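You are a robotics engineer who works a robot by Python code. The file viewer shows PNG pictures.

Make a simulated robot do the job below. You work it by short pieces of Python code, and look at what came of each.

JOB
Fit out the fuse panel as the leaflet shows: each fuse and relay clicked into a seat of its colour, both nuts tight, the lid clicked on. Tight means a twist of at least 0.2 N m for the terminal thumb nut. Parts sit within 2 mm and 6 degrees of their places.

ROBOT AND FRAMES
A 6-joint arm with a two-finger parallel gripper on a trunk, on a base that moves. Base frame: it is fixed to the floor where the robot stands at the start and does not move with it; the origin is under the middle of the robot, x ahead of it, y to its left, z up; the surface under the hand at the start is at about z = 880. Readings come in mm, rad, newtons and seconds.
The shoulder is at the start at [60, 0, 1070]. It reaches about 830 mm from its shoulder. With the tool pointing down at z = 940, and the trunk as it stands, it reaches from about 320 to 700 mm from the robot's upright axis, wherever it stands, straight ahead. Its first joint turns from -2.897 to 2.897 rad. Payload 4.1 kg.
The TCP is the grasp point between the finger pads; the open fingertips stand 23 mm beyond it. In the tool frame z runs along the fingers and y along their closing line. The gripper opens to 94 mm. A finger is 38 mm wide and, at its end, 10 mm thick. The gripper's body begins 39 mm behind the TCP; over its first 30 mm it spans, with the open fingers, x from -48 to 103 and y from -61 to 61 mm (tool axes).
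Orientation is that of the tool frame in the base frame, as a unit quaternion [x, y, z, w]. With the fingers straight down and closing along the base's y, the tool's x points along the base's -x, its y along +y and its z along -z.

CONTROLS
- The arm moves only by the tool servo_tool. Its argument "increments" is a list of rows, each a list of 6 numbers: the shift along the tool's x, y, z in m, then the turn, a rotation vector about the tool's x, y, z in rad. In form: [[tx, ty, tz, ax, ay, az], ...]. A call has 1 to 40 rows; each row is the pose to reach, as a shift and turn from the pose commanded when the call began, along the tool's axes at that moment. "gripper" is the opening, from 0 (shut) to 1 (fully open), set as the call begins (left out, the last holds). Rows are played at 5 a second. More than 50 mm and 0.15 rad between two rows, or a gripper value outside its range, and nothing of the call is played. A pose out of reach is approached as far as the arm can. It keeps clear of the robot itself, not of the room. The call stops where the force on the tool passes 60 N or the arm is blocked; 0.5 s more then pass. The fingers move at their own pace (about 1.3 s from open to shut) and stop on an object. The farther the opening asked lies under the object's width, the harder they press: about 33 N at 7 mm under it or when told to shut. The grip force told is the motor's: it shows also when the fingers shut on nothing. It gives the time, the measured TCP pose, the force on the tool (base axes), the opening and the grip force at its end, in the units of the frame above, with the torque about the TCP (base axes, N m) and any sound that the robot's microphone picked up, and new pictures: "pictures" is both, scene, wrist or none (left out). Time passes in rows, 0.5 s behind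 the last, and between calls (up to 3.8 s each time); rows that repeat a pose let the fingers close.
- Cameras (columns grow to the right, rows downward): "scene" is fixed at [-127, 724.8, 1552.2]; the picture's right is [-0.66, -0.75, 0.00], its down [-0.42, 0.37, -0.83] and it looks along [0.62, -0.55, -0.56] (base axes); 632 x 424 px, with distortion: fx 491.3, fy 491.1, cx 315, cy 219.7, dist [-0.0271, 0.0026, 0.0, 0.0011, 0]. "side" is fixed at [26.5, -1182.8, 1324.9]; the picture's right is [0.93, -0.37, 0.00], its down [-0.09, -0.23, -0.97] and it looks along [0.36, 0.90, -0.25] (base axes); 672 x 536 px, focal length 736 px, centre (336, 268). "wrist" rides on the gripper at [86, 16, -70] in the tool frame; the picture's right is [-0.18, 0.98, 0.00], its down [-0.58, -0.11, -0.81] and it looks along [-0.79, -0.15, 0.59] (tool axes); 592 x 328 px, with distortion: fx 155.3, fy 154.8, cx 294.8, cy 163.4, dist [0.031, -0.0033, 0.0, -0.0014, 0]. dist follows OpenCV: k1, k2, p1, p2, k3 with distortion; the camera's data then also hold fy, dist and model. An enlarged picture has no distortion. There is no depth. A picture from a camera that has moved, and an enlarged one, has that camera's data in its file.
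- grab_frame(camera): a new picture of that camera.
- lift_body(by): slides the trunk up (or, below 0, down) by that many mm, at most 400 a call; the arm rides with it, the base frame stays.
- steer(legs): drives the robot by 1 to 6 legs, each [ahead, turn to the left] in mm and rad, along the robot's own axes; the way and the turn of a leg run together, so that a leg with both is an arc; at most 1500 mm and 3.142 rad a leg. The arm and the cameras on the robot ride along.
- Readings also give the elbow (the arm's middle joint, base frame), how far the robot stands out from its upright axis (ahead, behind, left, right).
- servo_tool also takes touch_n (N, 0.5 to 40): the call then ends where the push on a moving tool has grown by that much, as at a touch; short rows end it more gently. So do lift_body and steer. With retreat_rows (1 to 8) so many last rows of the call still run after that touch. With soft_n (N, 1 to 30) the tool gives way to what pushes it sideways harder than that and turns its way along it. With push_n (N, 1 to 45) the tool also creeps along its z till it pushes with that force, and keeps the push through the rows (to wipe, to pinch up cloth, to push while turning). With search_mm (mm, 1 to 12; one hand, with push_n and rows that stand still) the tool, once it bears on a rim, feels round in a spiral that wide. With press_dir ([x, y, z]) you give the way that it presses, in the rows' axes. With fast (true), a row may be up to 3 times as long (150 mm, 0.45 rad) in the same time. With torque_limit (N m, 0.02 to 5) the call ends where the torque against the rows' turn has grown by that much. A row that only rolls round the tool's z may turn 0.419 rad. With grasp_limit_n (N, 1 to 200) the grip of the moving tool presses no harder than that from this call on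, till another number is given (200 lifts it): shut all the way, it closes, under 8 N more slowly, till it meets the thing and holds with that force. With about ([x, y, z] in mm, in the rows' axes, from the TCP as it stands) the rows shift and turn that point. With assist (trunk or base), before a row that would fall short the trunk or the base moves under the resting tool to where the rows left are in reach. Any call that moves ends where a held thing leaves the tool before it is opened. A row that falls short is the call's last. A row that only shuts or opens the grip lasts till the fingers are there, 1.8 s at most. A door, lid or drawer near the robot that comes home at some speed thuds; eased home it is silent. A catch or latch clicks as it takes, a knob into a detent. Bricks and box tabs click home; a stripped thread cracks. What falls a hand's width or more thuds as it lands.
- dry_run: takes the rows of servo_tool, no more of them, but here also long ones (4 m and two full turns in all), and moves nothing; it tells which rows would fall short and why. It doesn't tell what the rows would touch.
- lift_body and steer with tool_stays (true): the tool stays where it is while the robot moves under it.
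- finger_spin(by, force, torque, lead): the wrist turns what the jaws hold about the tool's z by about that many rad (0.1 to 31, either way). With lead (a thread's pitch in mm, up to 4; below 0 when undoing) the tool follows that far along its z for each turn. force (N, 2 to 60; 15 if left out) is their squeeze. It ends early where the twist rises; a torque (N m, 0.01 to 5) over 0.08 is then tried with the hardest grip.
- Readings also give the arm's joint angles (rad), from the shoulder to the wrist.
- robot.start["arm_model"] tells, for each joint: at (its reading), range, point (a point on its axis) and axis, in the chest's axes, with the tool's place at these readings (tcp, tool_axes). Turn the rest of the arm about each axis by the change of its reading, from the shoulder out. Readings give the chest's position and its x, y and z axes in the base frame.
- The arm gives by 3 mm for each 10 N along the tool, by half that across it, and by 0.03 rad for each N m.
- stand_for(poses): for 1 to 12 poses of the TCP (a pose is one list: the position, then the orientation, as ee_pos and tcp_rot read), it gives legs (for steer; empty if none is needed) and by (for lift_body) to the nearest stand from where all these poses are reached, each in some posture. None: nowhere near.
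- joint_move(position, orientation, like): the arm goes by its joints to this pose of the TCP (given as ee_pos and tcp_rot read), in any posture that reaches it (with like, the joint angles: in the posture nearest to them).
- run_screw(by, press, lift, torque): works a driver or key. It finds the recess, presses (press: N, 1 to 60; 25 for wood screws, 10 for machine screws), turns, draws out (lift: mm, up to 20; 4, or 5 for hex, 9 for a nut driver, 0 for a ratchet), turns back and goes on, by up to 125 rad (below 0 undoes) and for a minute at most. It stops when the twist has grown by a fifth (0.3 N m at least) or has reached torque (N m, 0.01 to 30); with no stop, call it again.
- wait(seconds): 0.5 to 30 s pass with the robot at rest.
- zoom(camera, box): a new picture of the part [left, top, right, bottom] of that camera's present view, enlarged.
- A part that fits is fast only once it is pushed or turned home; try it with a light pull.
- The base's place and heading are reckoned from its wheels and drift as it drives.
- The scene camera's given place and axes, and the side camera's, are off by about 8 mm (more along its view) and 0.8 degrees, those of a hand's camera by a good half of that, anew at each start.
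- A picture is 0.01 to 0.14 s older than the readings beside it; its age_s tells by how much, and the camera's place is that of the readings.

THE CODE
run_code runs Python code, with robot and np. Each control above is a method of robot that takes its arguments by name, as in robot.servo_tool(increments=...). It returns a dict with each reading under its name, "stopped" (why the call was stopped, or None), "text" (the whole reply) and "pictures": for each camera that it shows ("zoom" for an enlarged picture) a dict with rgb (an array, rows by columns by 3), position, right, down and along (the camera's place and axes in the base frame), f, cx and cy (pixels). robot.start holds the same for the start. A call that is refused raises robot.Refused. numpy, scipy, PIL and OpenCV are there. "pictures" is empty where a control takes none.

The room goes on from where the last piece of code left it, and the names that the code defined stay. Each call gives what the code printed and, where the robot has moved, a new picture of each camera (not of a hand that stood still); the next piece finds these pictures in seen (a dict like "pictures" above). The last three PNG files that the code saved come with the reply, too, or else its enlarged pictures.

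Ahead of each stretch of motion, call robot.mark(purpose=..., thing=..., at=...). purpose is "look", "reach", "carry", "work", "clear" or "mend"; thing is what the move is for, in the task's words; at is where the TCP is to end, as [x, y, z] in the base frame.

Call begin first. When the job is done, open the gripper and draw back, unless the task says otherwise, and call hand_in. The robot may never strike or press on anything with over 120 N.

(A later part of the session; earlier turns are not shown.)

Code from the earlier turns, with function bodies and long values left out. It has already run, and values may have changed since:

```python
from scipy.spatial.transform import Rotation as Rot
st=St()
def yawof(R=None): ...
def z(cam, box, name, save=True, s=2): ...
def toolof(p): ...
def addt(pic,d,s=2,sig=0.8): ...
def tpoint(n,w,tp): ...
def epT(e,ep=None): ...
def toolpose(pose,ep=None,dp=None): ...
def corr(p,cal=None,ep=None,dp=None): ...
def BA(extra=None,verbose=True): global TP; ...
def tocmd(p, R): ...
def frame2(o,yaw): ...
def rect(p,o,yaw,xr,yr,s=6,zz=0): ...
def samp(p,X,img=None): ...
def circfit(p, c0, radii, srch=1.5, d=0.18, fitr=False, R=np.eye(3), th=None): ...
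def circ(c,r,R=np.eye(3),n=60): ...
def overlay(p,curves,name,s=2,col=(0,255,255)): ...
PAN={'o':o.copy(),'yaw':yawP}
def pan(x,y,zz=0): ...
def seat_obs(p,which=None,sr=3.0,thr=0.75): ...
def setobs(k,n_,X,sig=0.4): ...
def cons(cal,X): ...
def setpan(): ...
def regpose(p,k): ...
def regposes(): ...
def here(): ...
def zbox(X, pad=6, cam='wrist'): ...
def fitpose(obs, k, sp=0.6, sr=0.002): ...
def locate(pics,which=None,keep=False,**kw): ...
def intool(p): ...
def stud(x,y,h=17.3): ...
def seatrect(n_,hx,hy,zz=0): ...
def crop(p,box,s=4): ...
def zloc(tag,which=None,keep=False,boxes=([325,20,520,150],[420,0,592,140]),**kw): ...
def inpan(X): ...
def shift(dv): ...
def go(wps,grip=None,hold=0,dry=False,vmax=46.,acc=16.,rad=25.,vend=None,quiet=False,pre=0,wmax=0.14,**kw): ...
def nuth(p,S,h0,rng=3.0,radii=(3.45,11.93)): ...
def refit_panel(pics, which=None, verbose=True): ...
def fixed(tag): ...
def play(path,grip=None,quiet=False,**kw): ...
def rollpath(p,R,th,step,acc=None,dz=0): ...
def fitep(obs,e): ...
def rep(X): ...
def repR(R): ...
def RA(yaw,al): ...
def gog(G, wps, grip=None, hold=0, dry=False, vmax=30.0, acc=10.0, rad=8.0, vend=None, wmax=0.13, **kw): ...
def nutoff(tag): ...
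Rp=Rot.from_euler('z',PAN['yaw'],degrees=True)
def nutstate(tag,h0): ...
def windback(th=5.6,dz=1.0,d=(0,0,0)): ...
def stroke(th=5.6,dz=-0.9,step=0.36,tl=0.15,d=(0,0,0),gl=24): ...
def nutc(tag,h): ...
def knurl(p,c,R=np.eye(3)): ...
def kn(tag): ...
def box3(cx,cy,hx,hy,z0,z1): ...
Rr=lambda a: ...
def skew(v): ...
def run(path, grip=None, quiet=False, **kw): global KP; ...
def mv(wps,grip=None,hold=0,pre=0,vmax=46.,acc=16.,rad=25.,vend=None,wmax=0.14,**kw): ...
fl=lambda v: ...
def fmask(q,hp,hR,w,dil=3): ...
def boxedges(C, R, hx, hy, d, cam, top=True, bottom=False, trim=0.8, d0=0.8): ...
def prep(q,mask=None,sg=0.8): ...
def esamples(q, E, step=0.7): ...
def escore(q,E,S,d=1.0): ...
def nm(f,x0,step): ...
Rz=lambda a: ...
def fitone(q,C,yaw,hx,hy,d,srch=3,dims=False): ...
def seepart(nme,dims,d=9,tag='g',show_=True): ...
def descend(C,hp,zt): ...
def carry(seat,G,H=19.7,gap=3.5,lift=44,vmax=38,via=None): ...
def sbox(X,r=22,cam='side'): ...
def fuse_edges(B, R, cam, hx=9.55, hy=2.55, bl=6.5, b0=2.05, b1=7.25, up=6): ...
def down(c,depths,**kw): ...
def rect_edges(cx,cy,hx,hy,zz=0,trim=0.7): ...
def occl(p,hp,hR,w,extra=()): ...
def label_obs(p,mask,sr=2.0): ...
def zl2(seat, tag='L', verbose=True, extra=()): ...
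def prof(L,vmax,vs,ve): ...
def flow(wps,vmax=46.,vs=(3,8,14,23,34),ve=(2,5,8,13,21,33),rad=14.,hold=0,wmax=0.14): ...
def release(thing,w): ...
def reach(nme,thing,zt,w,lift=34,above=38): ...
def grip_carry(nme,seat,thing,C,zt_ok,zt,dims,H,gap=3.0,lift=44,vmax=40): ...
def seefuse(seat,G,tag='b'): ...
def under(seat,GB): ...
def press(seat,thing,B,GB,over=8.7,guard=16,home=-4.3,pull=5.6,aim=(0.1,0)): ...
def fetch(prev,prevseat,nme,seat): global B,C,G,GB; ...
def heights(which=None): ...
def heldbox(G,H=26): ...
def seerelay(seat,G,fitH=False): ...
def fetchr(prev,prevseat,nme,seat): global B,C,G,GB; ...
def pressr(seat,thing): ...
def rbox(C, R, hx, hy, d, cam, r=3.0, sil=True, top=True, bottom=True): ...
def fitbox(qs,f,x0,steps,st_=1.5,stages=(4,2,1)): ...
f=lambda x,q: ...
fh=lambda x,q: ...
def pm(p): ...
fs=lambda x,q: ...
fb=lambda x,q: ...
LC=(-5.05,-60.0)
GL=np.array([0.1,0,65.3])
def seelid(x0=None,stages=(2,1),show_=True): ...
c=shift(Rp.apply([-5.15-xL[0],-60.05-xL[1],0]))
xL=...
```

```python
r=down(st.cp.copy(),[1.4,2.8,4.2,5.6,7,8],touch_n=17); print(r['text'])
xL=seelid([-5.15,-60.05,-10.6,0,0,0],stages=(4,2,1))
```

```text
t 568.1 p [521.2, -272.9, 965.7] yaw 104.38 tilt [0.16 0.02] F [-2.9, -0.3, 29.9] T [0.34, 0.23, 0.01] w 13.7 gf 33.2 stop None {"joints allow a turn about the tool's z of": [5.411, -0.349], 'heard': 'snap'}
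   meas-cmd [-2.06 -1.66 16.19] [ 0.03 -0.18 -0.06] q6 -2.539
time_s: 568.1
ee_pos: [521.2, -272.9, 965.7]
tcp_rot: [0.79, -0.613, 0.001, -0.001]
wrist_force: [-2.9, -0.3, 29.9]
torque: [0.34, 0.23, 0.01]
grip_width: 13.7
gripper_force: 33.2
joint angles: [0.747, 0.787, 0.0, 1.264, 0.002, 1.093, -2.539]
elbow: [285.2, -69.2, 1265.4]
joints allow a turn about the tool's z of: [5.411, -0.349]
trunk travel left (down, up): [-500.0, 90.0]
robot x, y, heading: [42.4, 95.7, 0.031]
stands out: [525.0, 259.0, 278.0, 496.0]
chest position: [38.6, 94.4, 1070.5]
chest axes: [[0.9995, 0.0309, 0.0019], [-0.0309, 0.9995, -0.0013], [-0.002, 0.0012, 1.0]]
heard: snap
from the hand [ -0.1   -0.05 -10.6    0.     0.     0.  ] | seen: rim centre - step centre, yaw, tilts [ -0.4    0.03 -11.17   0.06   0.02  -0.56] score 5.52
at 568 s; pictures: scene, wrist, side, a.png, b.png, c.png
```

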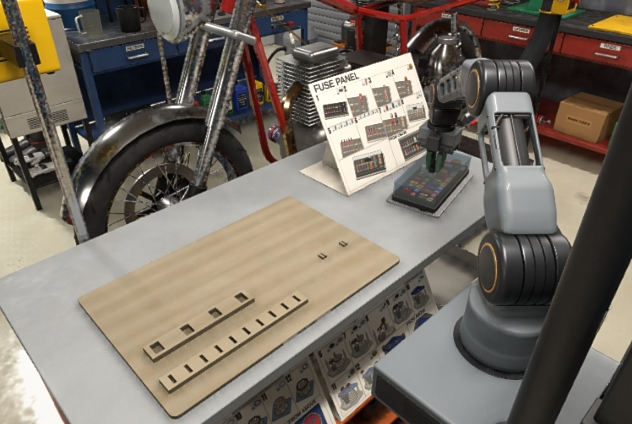

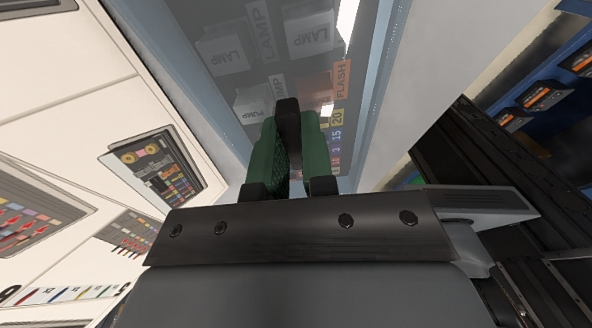

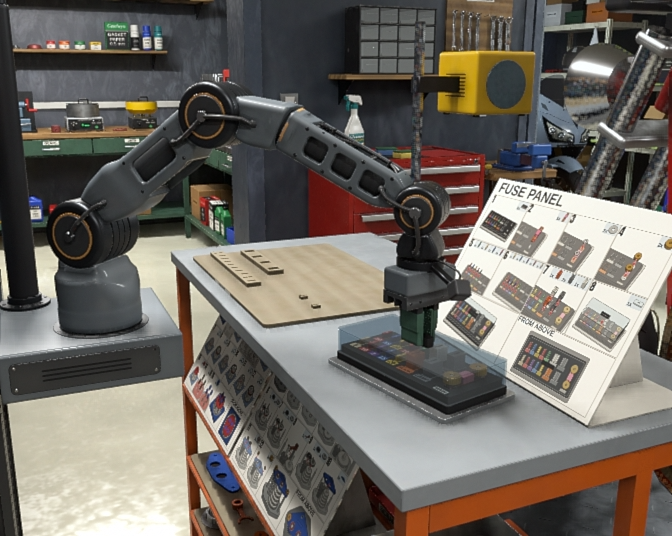

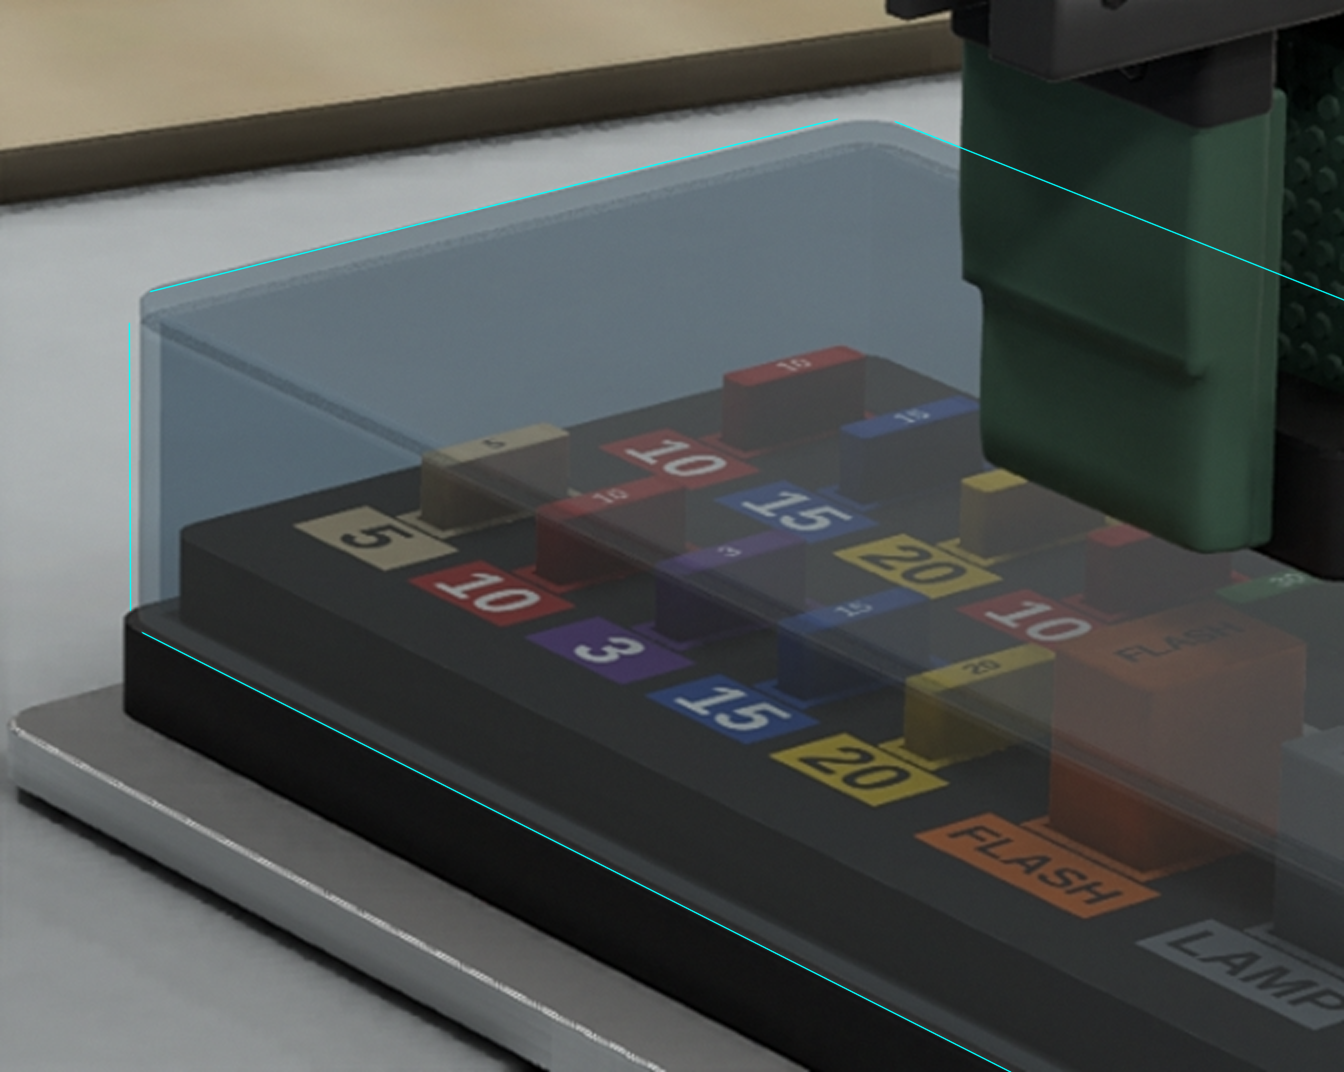

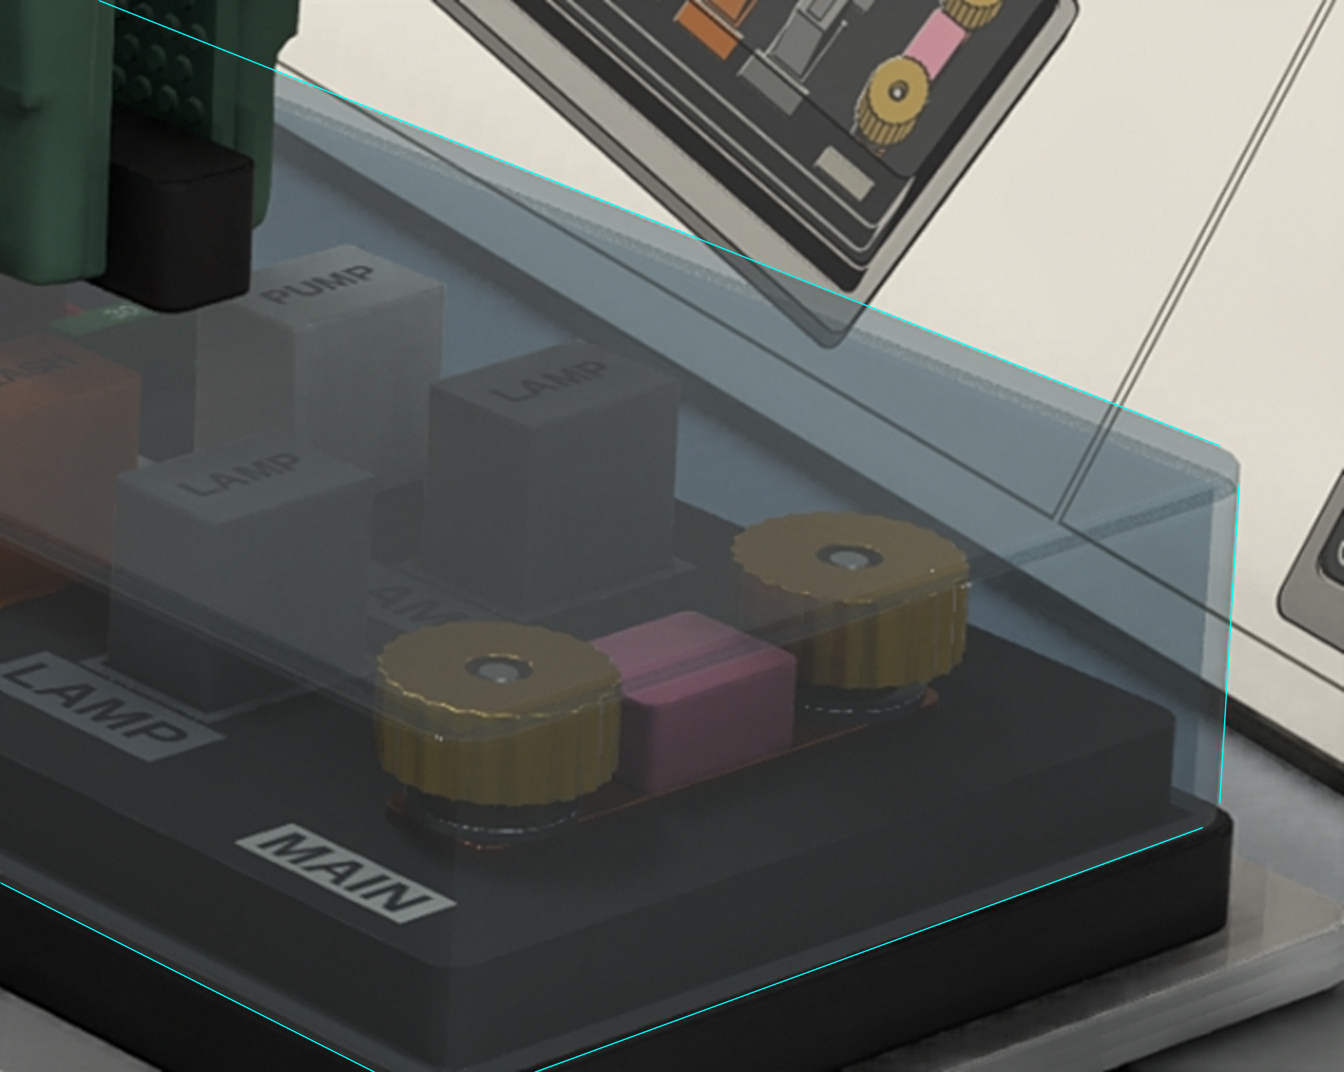

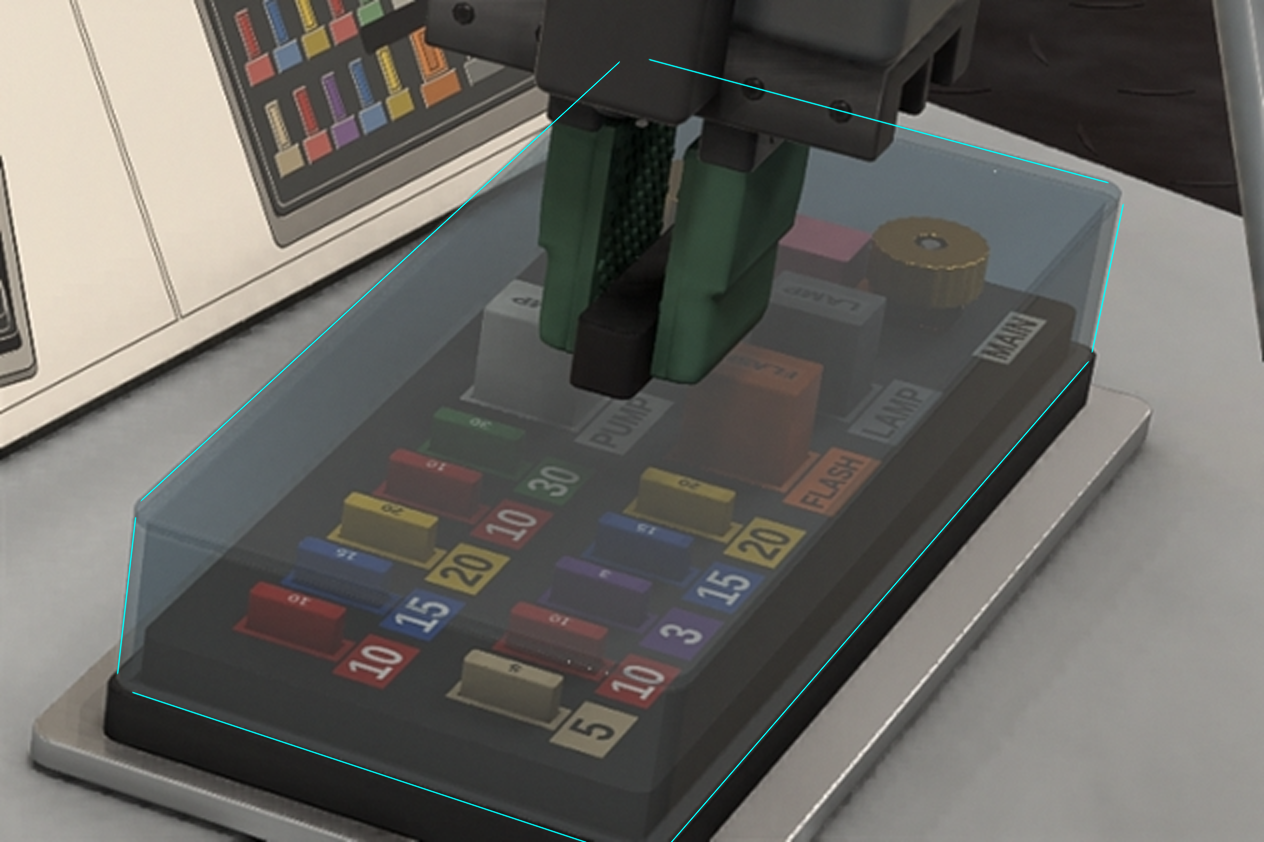

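```python
r=down(st.cp.copy(),[-3,-7.5,-12,-15.3,-17.2,-18,-18]); print(r['text'])
xL=seelid([-5.15,-60.05,-11,0,0,0],stages=(2,1))
```

```text
t 569.6 p [521.2, -272.9, 965.7] yaw 104.38 tilt [ 0.09 -0.07] F [-1.0, 0.7, -5.8] T [-0.33, -0.23, -0.05] w 13.6 gf 33.1 stop None {"joints allow a turn about the tool's z of": [5.411, -0.349]}
   meas-cmd [-2.06 -1.66 -1.81] [-0.06 -0.11 -0.06] q6 -2.541
time_s: 569.6
ee_pos: [521.2, -272.9, 965.7]
tcp_rot: [0.79, -0.613, 0.001, 0.0]
wrist_force: [-1.0, 0.7, -5.8]
torque: [-0.33, -0.23, -0.05]
grip_width: 13.6
gripper_force: 33.1
joint angles: [0.747, 0.775, 0.0, 1.279, 0.002, 1.087, -2.541]
elbow: [281.5, -62.4, 1268.5]
joints allow a turn about the tool's z of: [5.411, -0.349]
trunk travel left (down, up): [-500.0, 90.0]
robot x, y, heading: [42.4, 95.7, 0.031]
stands out: [525.0, 259.0, 275.0, 496.0]
chest position: [40.9, 92.4, 1070.2]
chest axes: [[0.9995, 0.0312, -0.0002], [-0.0312, 0.9995, 0.0002], [0.0002, -0.0002, 1.0]]
from the hand [ -0.1   -0.05 -11.     0.     0.     0.  ] | seen: rim centre - step centre, yaw, tilts [ -0.18  -0.3  -10.9   -0.1   -0.06   0.01] score 5.68
at 570 s; pictures: scene, wrist, side, a.png, b.png, c.png
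```

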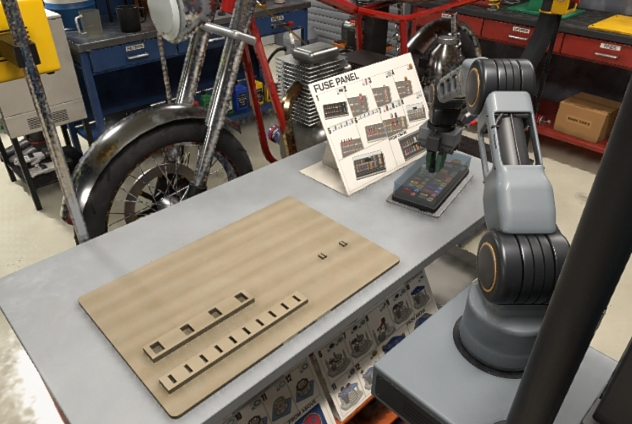

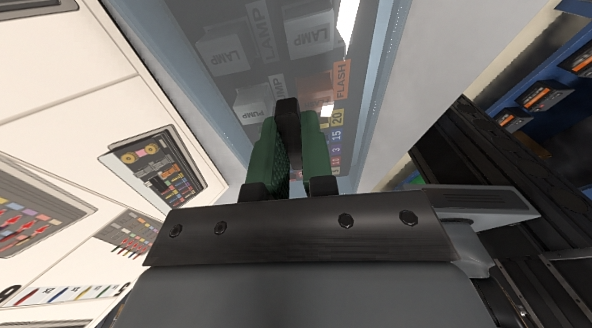

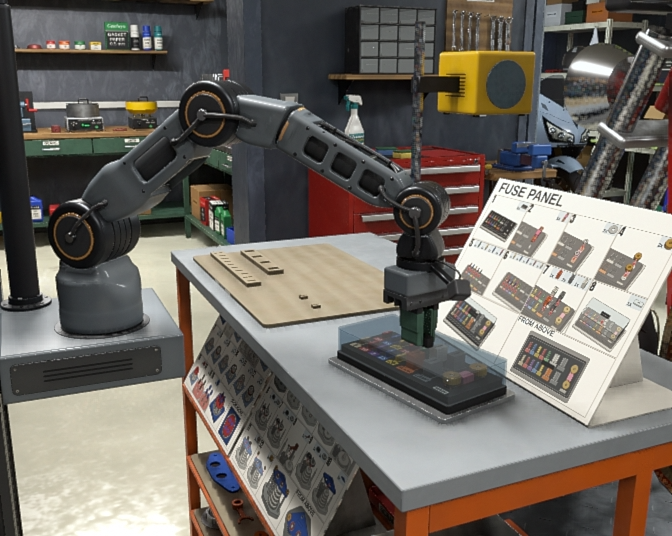

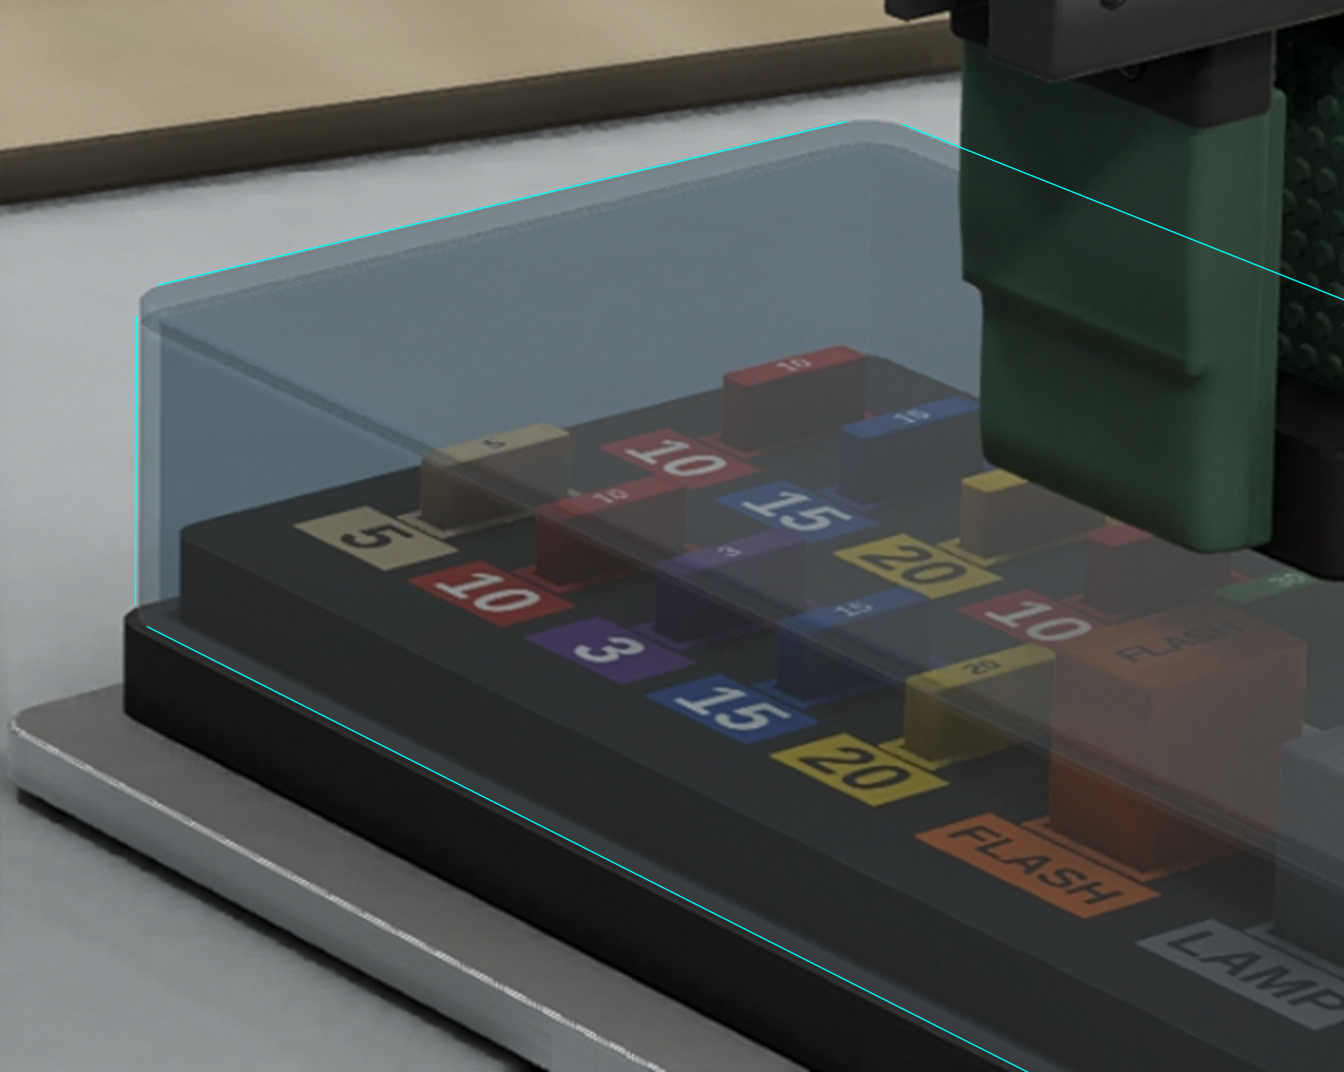

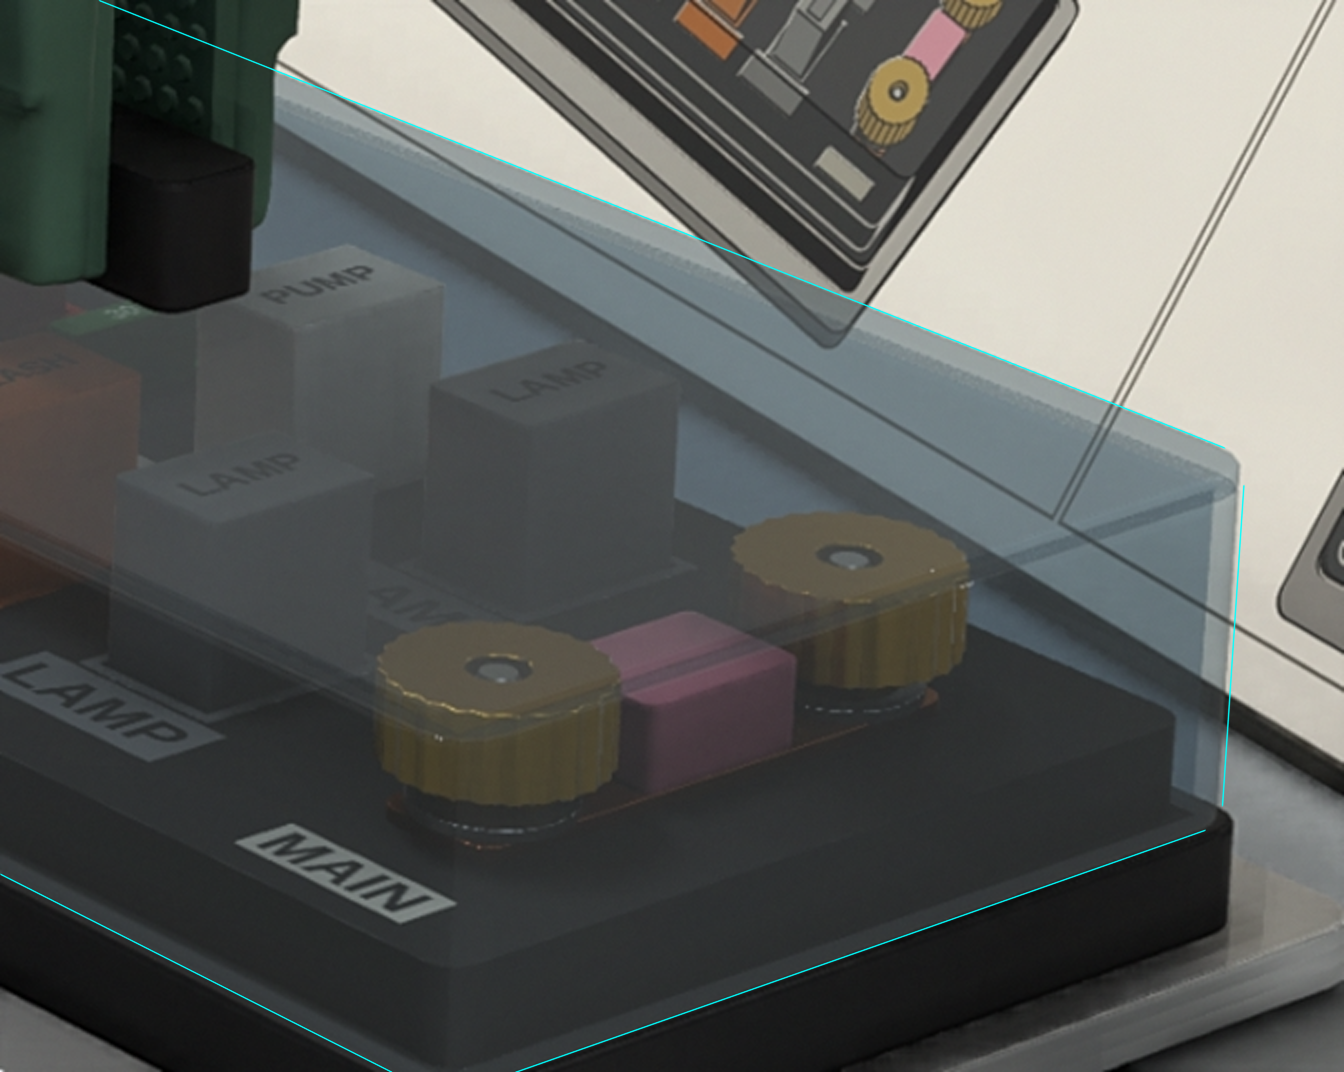

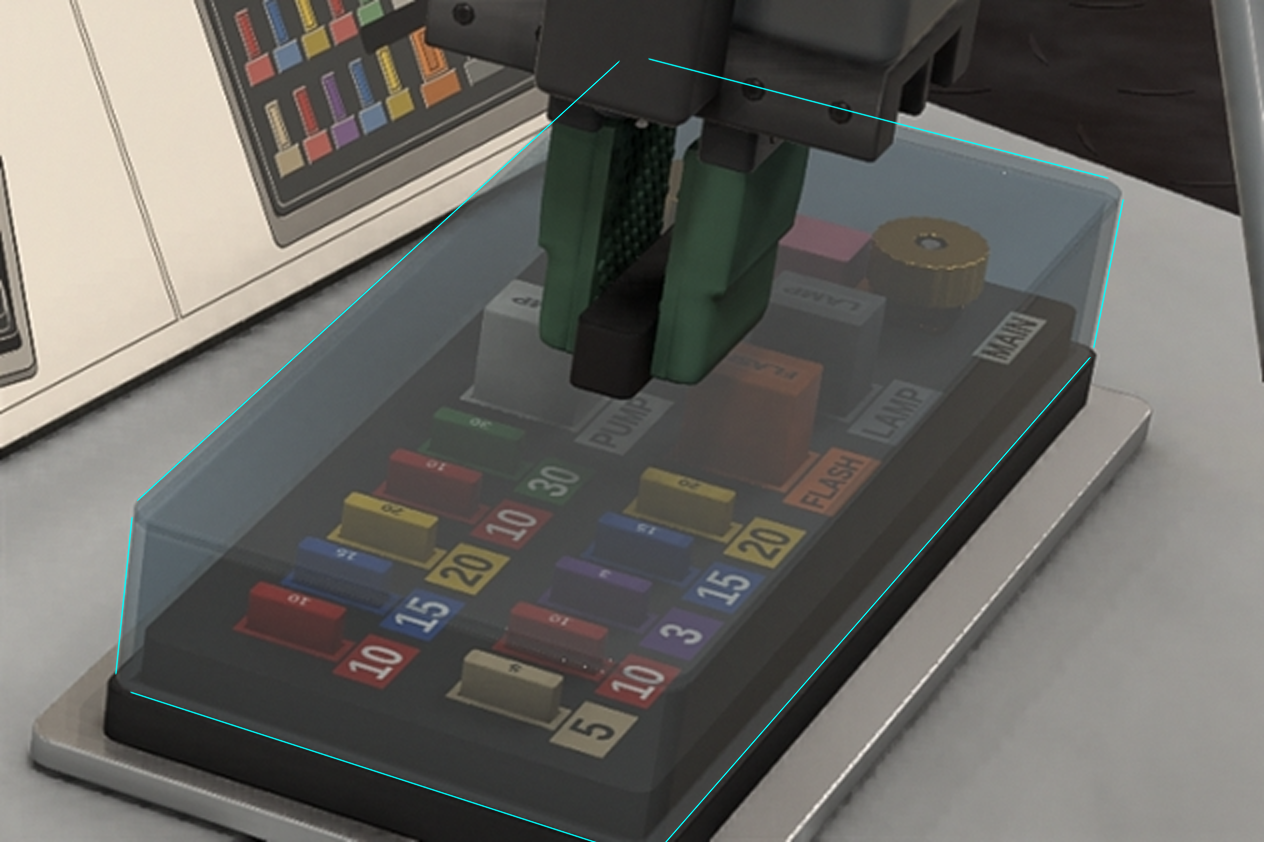

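```python
end=st.cp+[-75,80,115]
robot.mark(purpose='clear',thing='lid',at=fl(end))
pth=flow([(st.cp+[0,0,50],st.cR),(end,st.cR)],vmax=36,vs=(3,8,15,24),ve=(5,14,25),rad=20)
run([(st.cp,st.cR)]+pth,grip=50)
xL=seelid([-5.15,-60.05,-11,0,0,0],stages=(2,1),show_=False)
print(heights())
z('side',[325,305,525,430],'a'); z('scene',[378,138,485,220],'b'); z('scene',[60,40,560,424],'c')
```

```text
t 573.2 p [448.8, -190.4, 1083.1] yaw 104.54 tilt [0.16 0.02] F [-0.3, -0.1, -0.6] T [-0.02, -0.01, 0.03] w 49.7 gf 0.1 stop None {"joints allow a turn about the tool's z of": [5.411, -0.349]}
   meas-cmd [0.54 0.84 0.59] [ 0.03 -0.18  0.1 ] q6 -2.513
from the hand [ -0.1   -0.05 -11.     0.     0.     0.  ] | seen: rim centre - step centre, yaw, tilts [ -0.14  -0.21 -10.95  -0.07  -0.04   0.03] score 5.75
{'F0': 8.25, 'F1': 8.2, 'F2': 8.2, 'F3': 8.25, 'F4': 8.15, 'N0': 8.0, 'N1': 8.1, 'N2': 8.15, 'N3': 8.0, 'N4': 8.1, 'RF0': 21.4, 'RF1': 21.4, 'RN0': 21.35, 'RN1': 21.4}
at 573 s; pictures: scene, wrist, side, a.png, b.png, c.png
```

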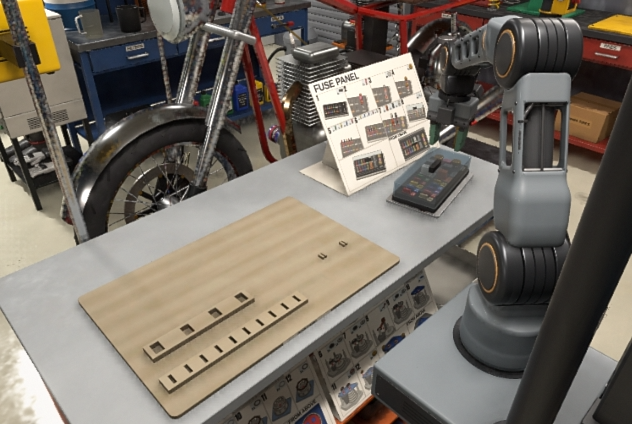

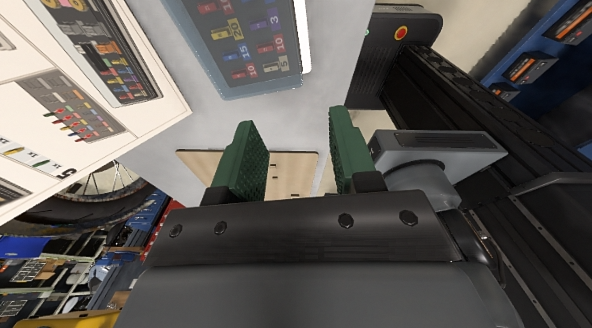

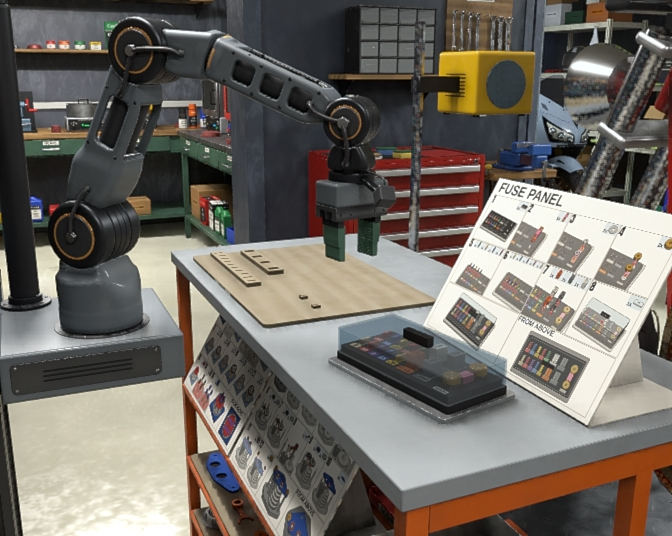

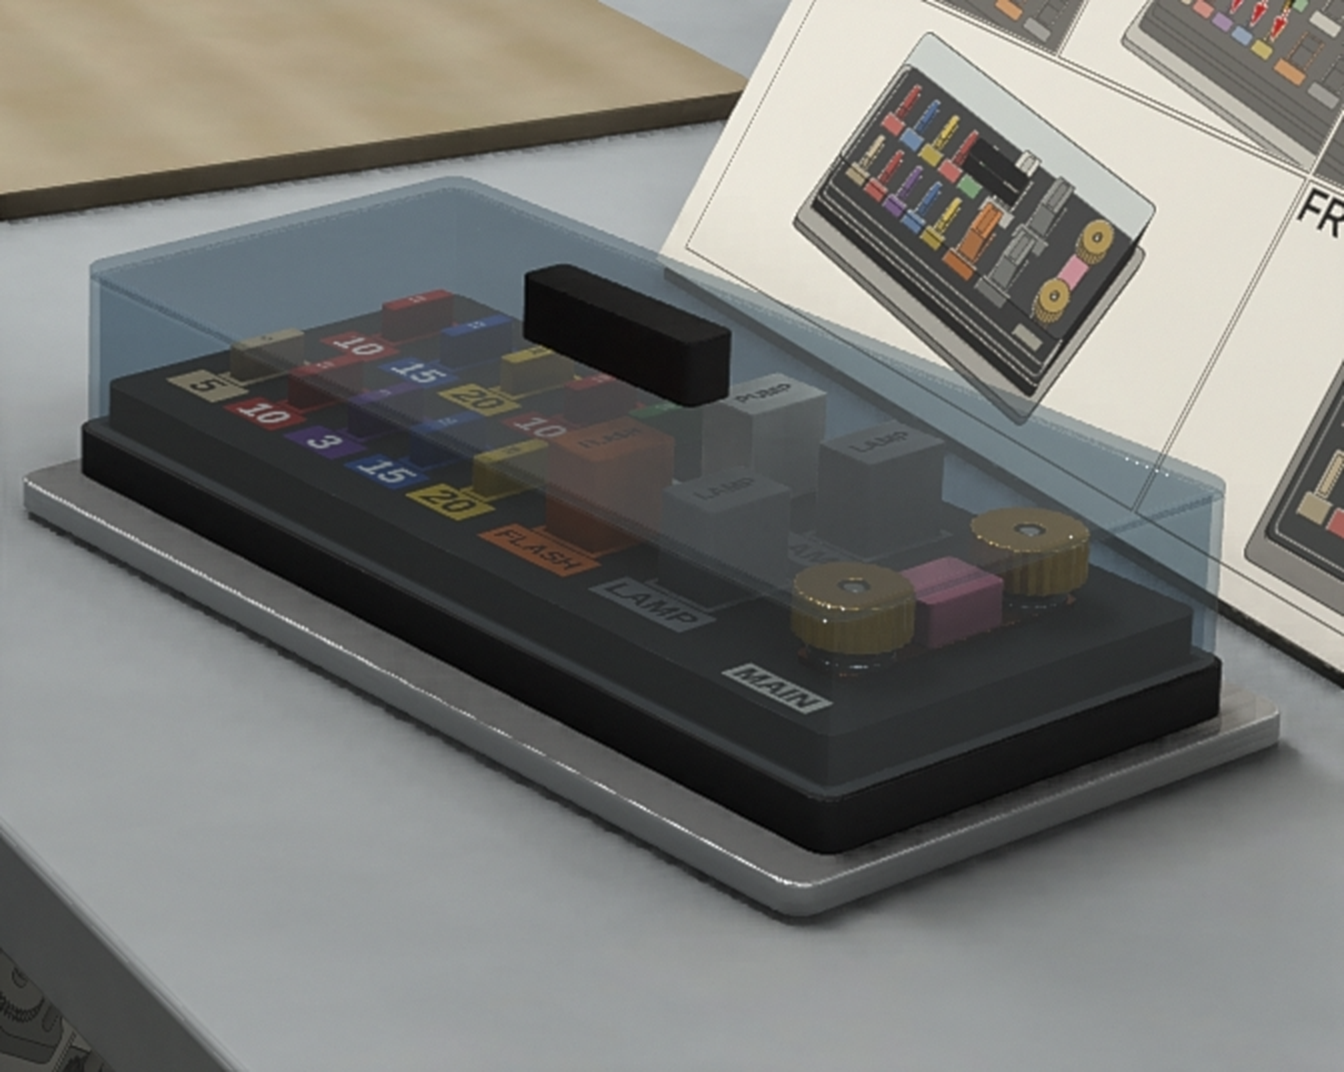

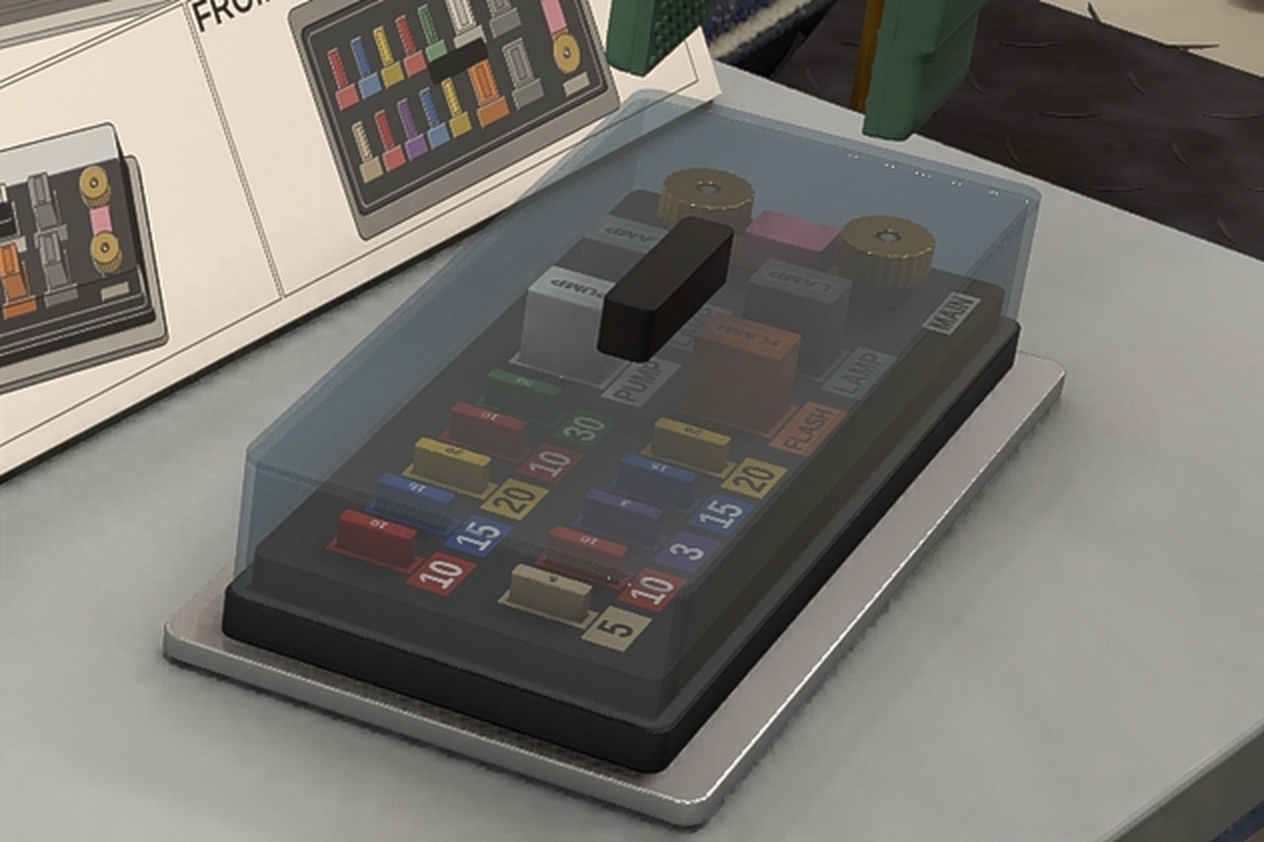

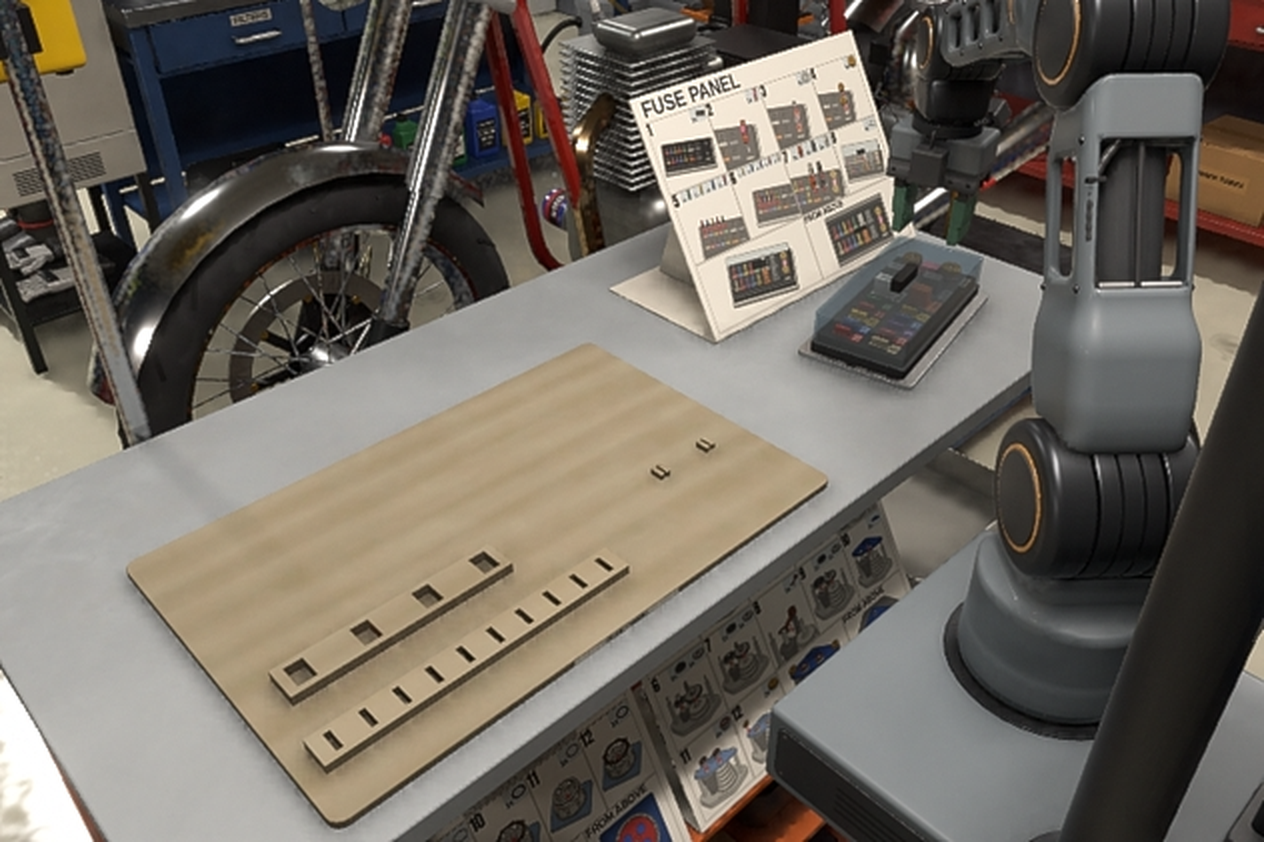

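Request:
hand_in()

```text
Handed in.
```

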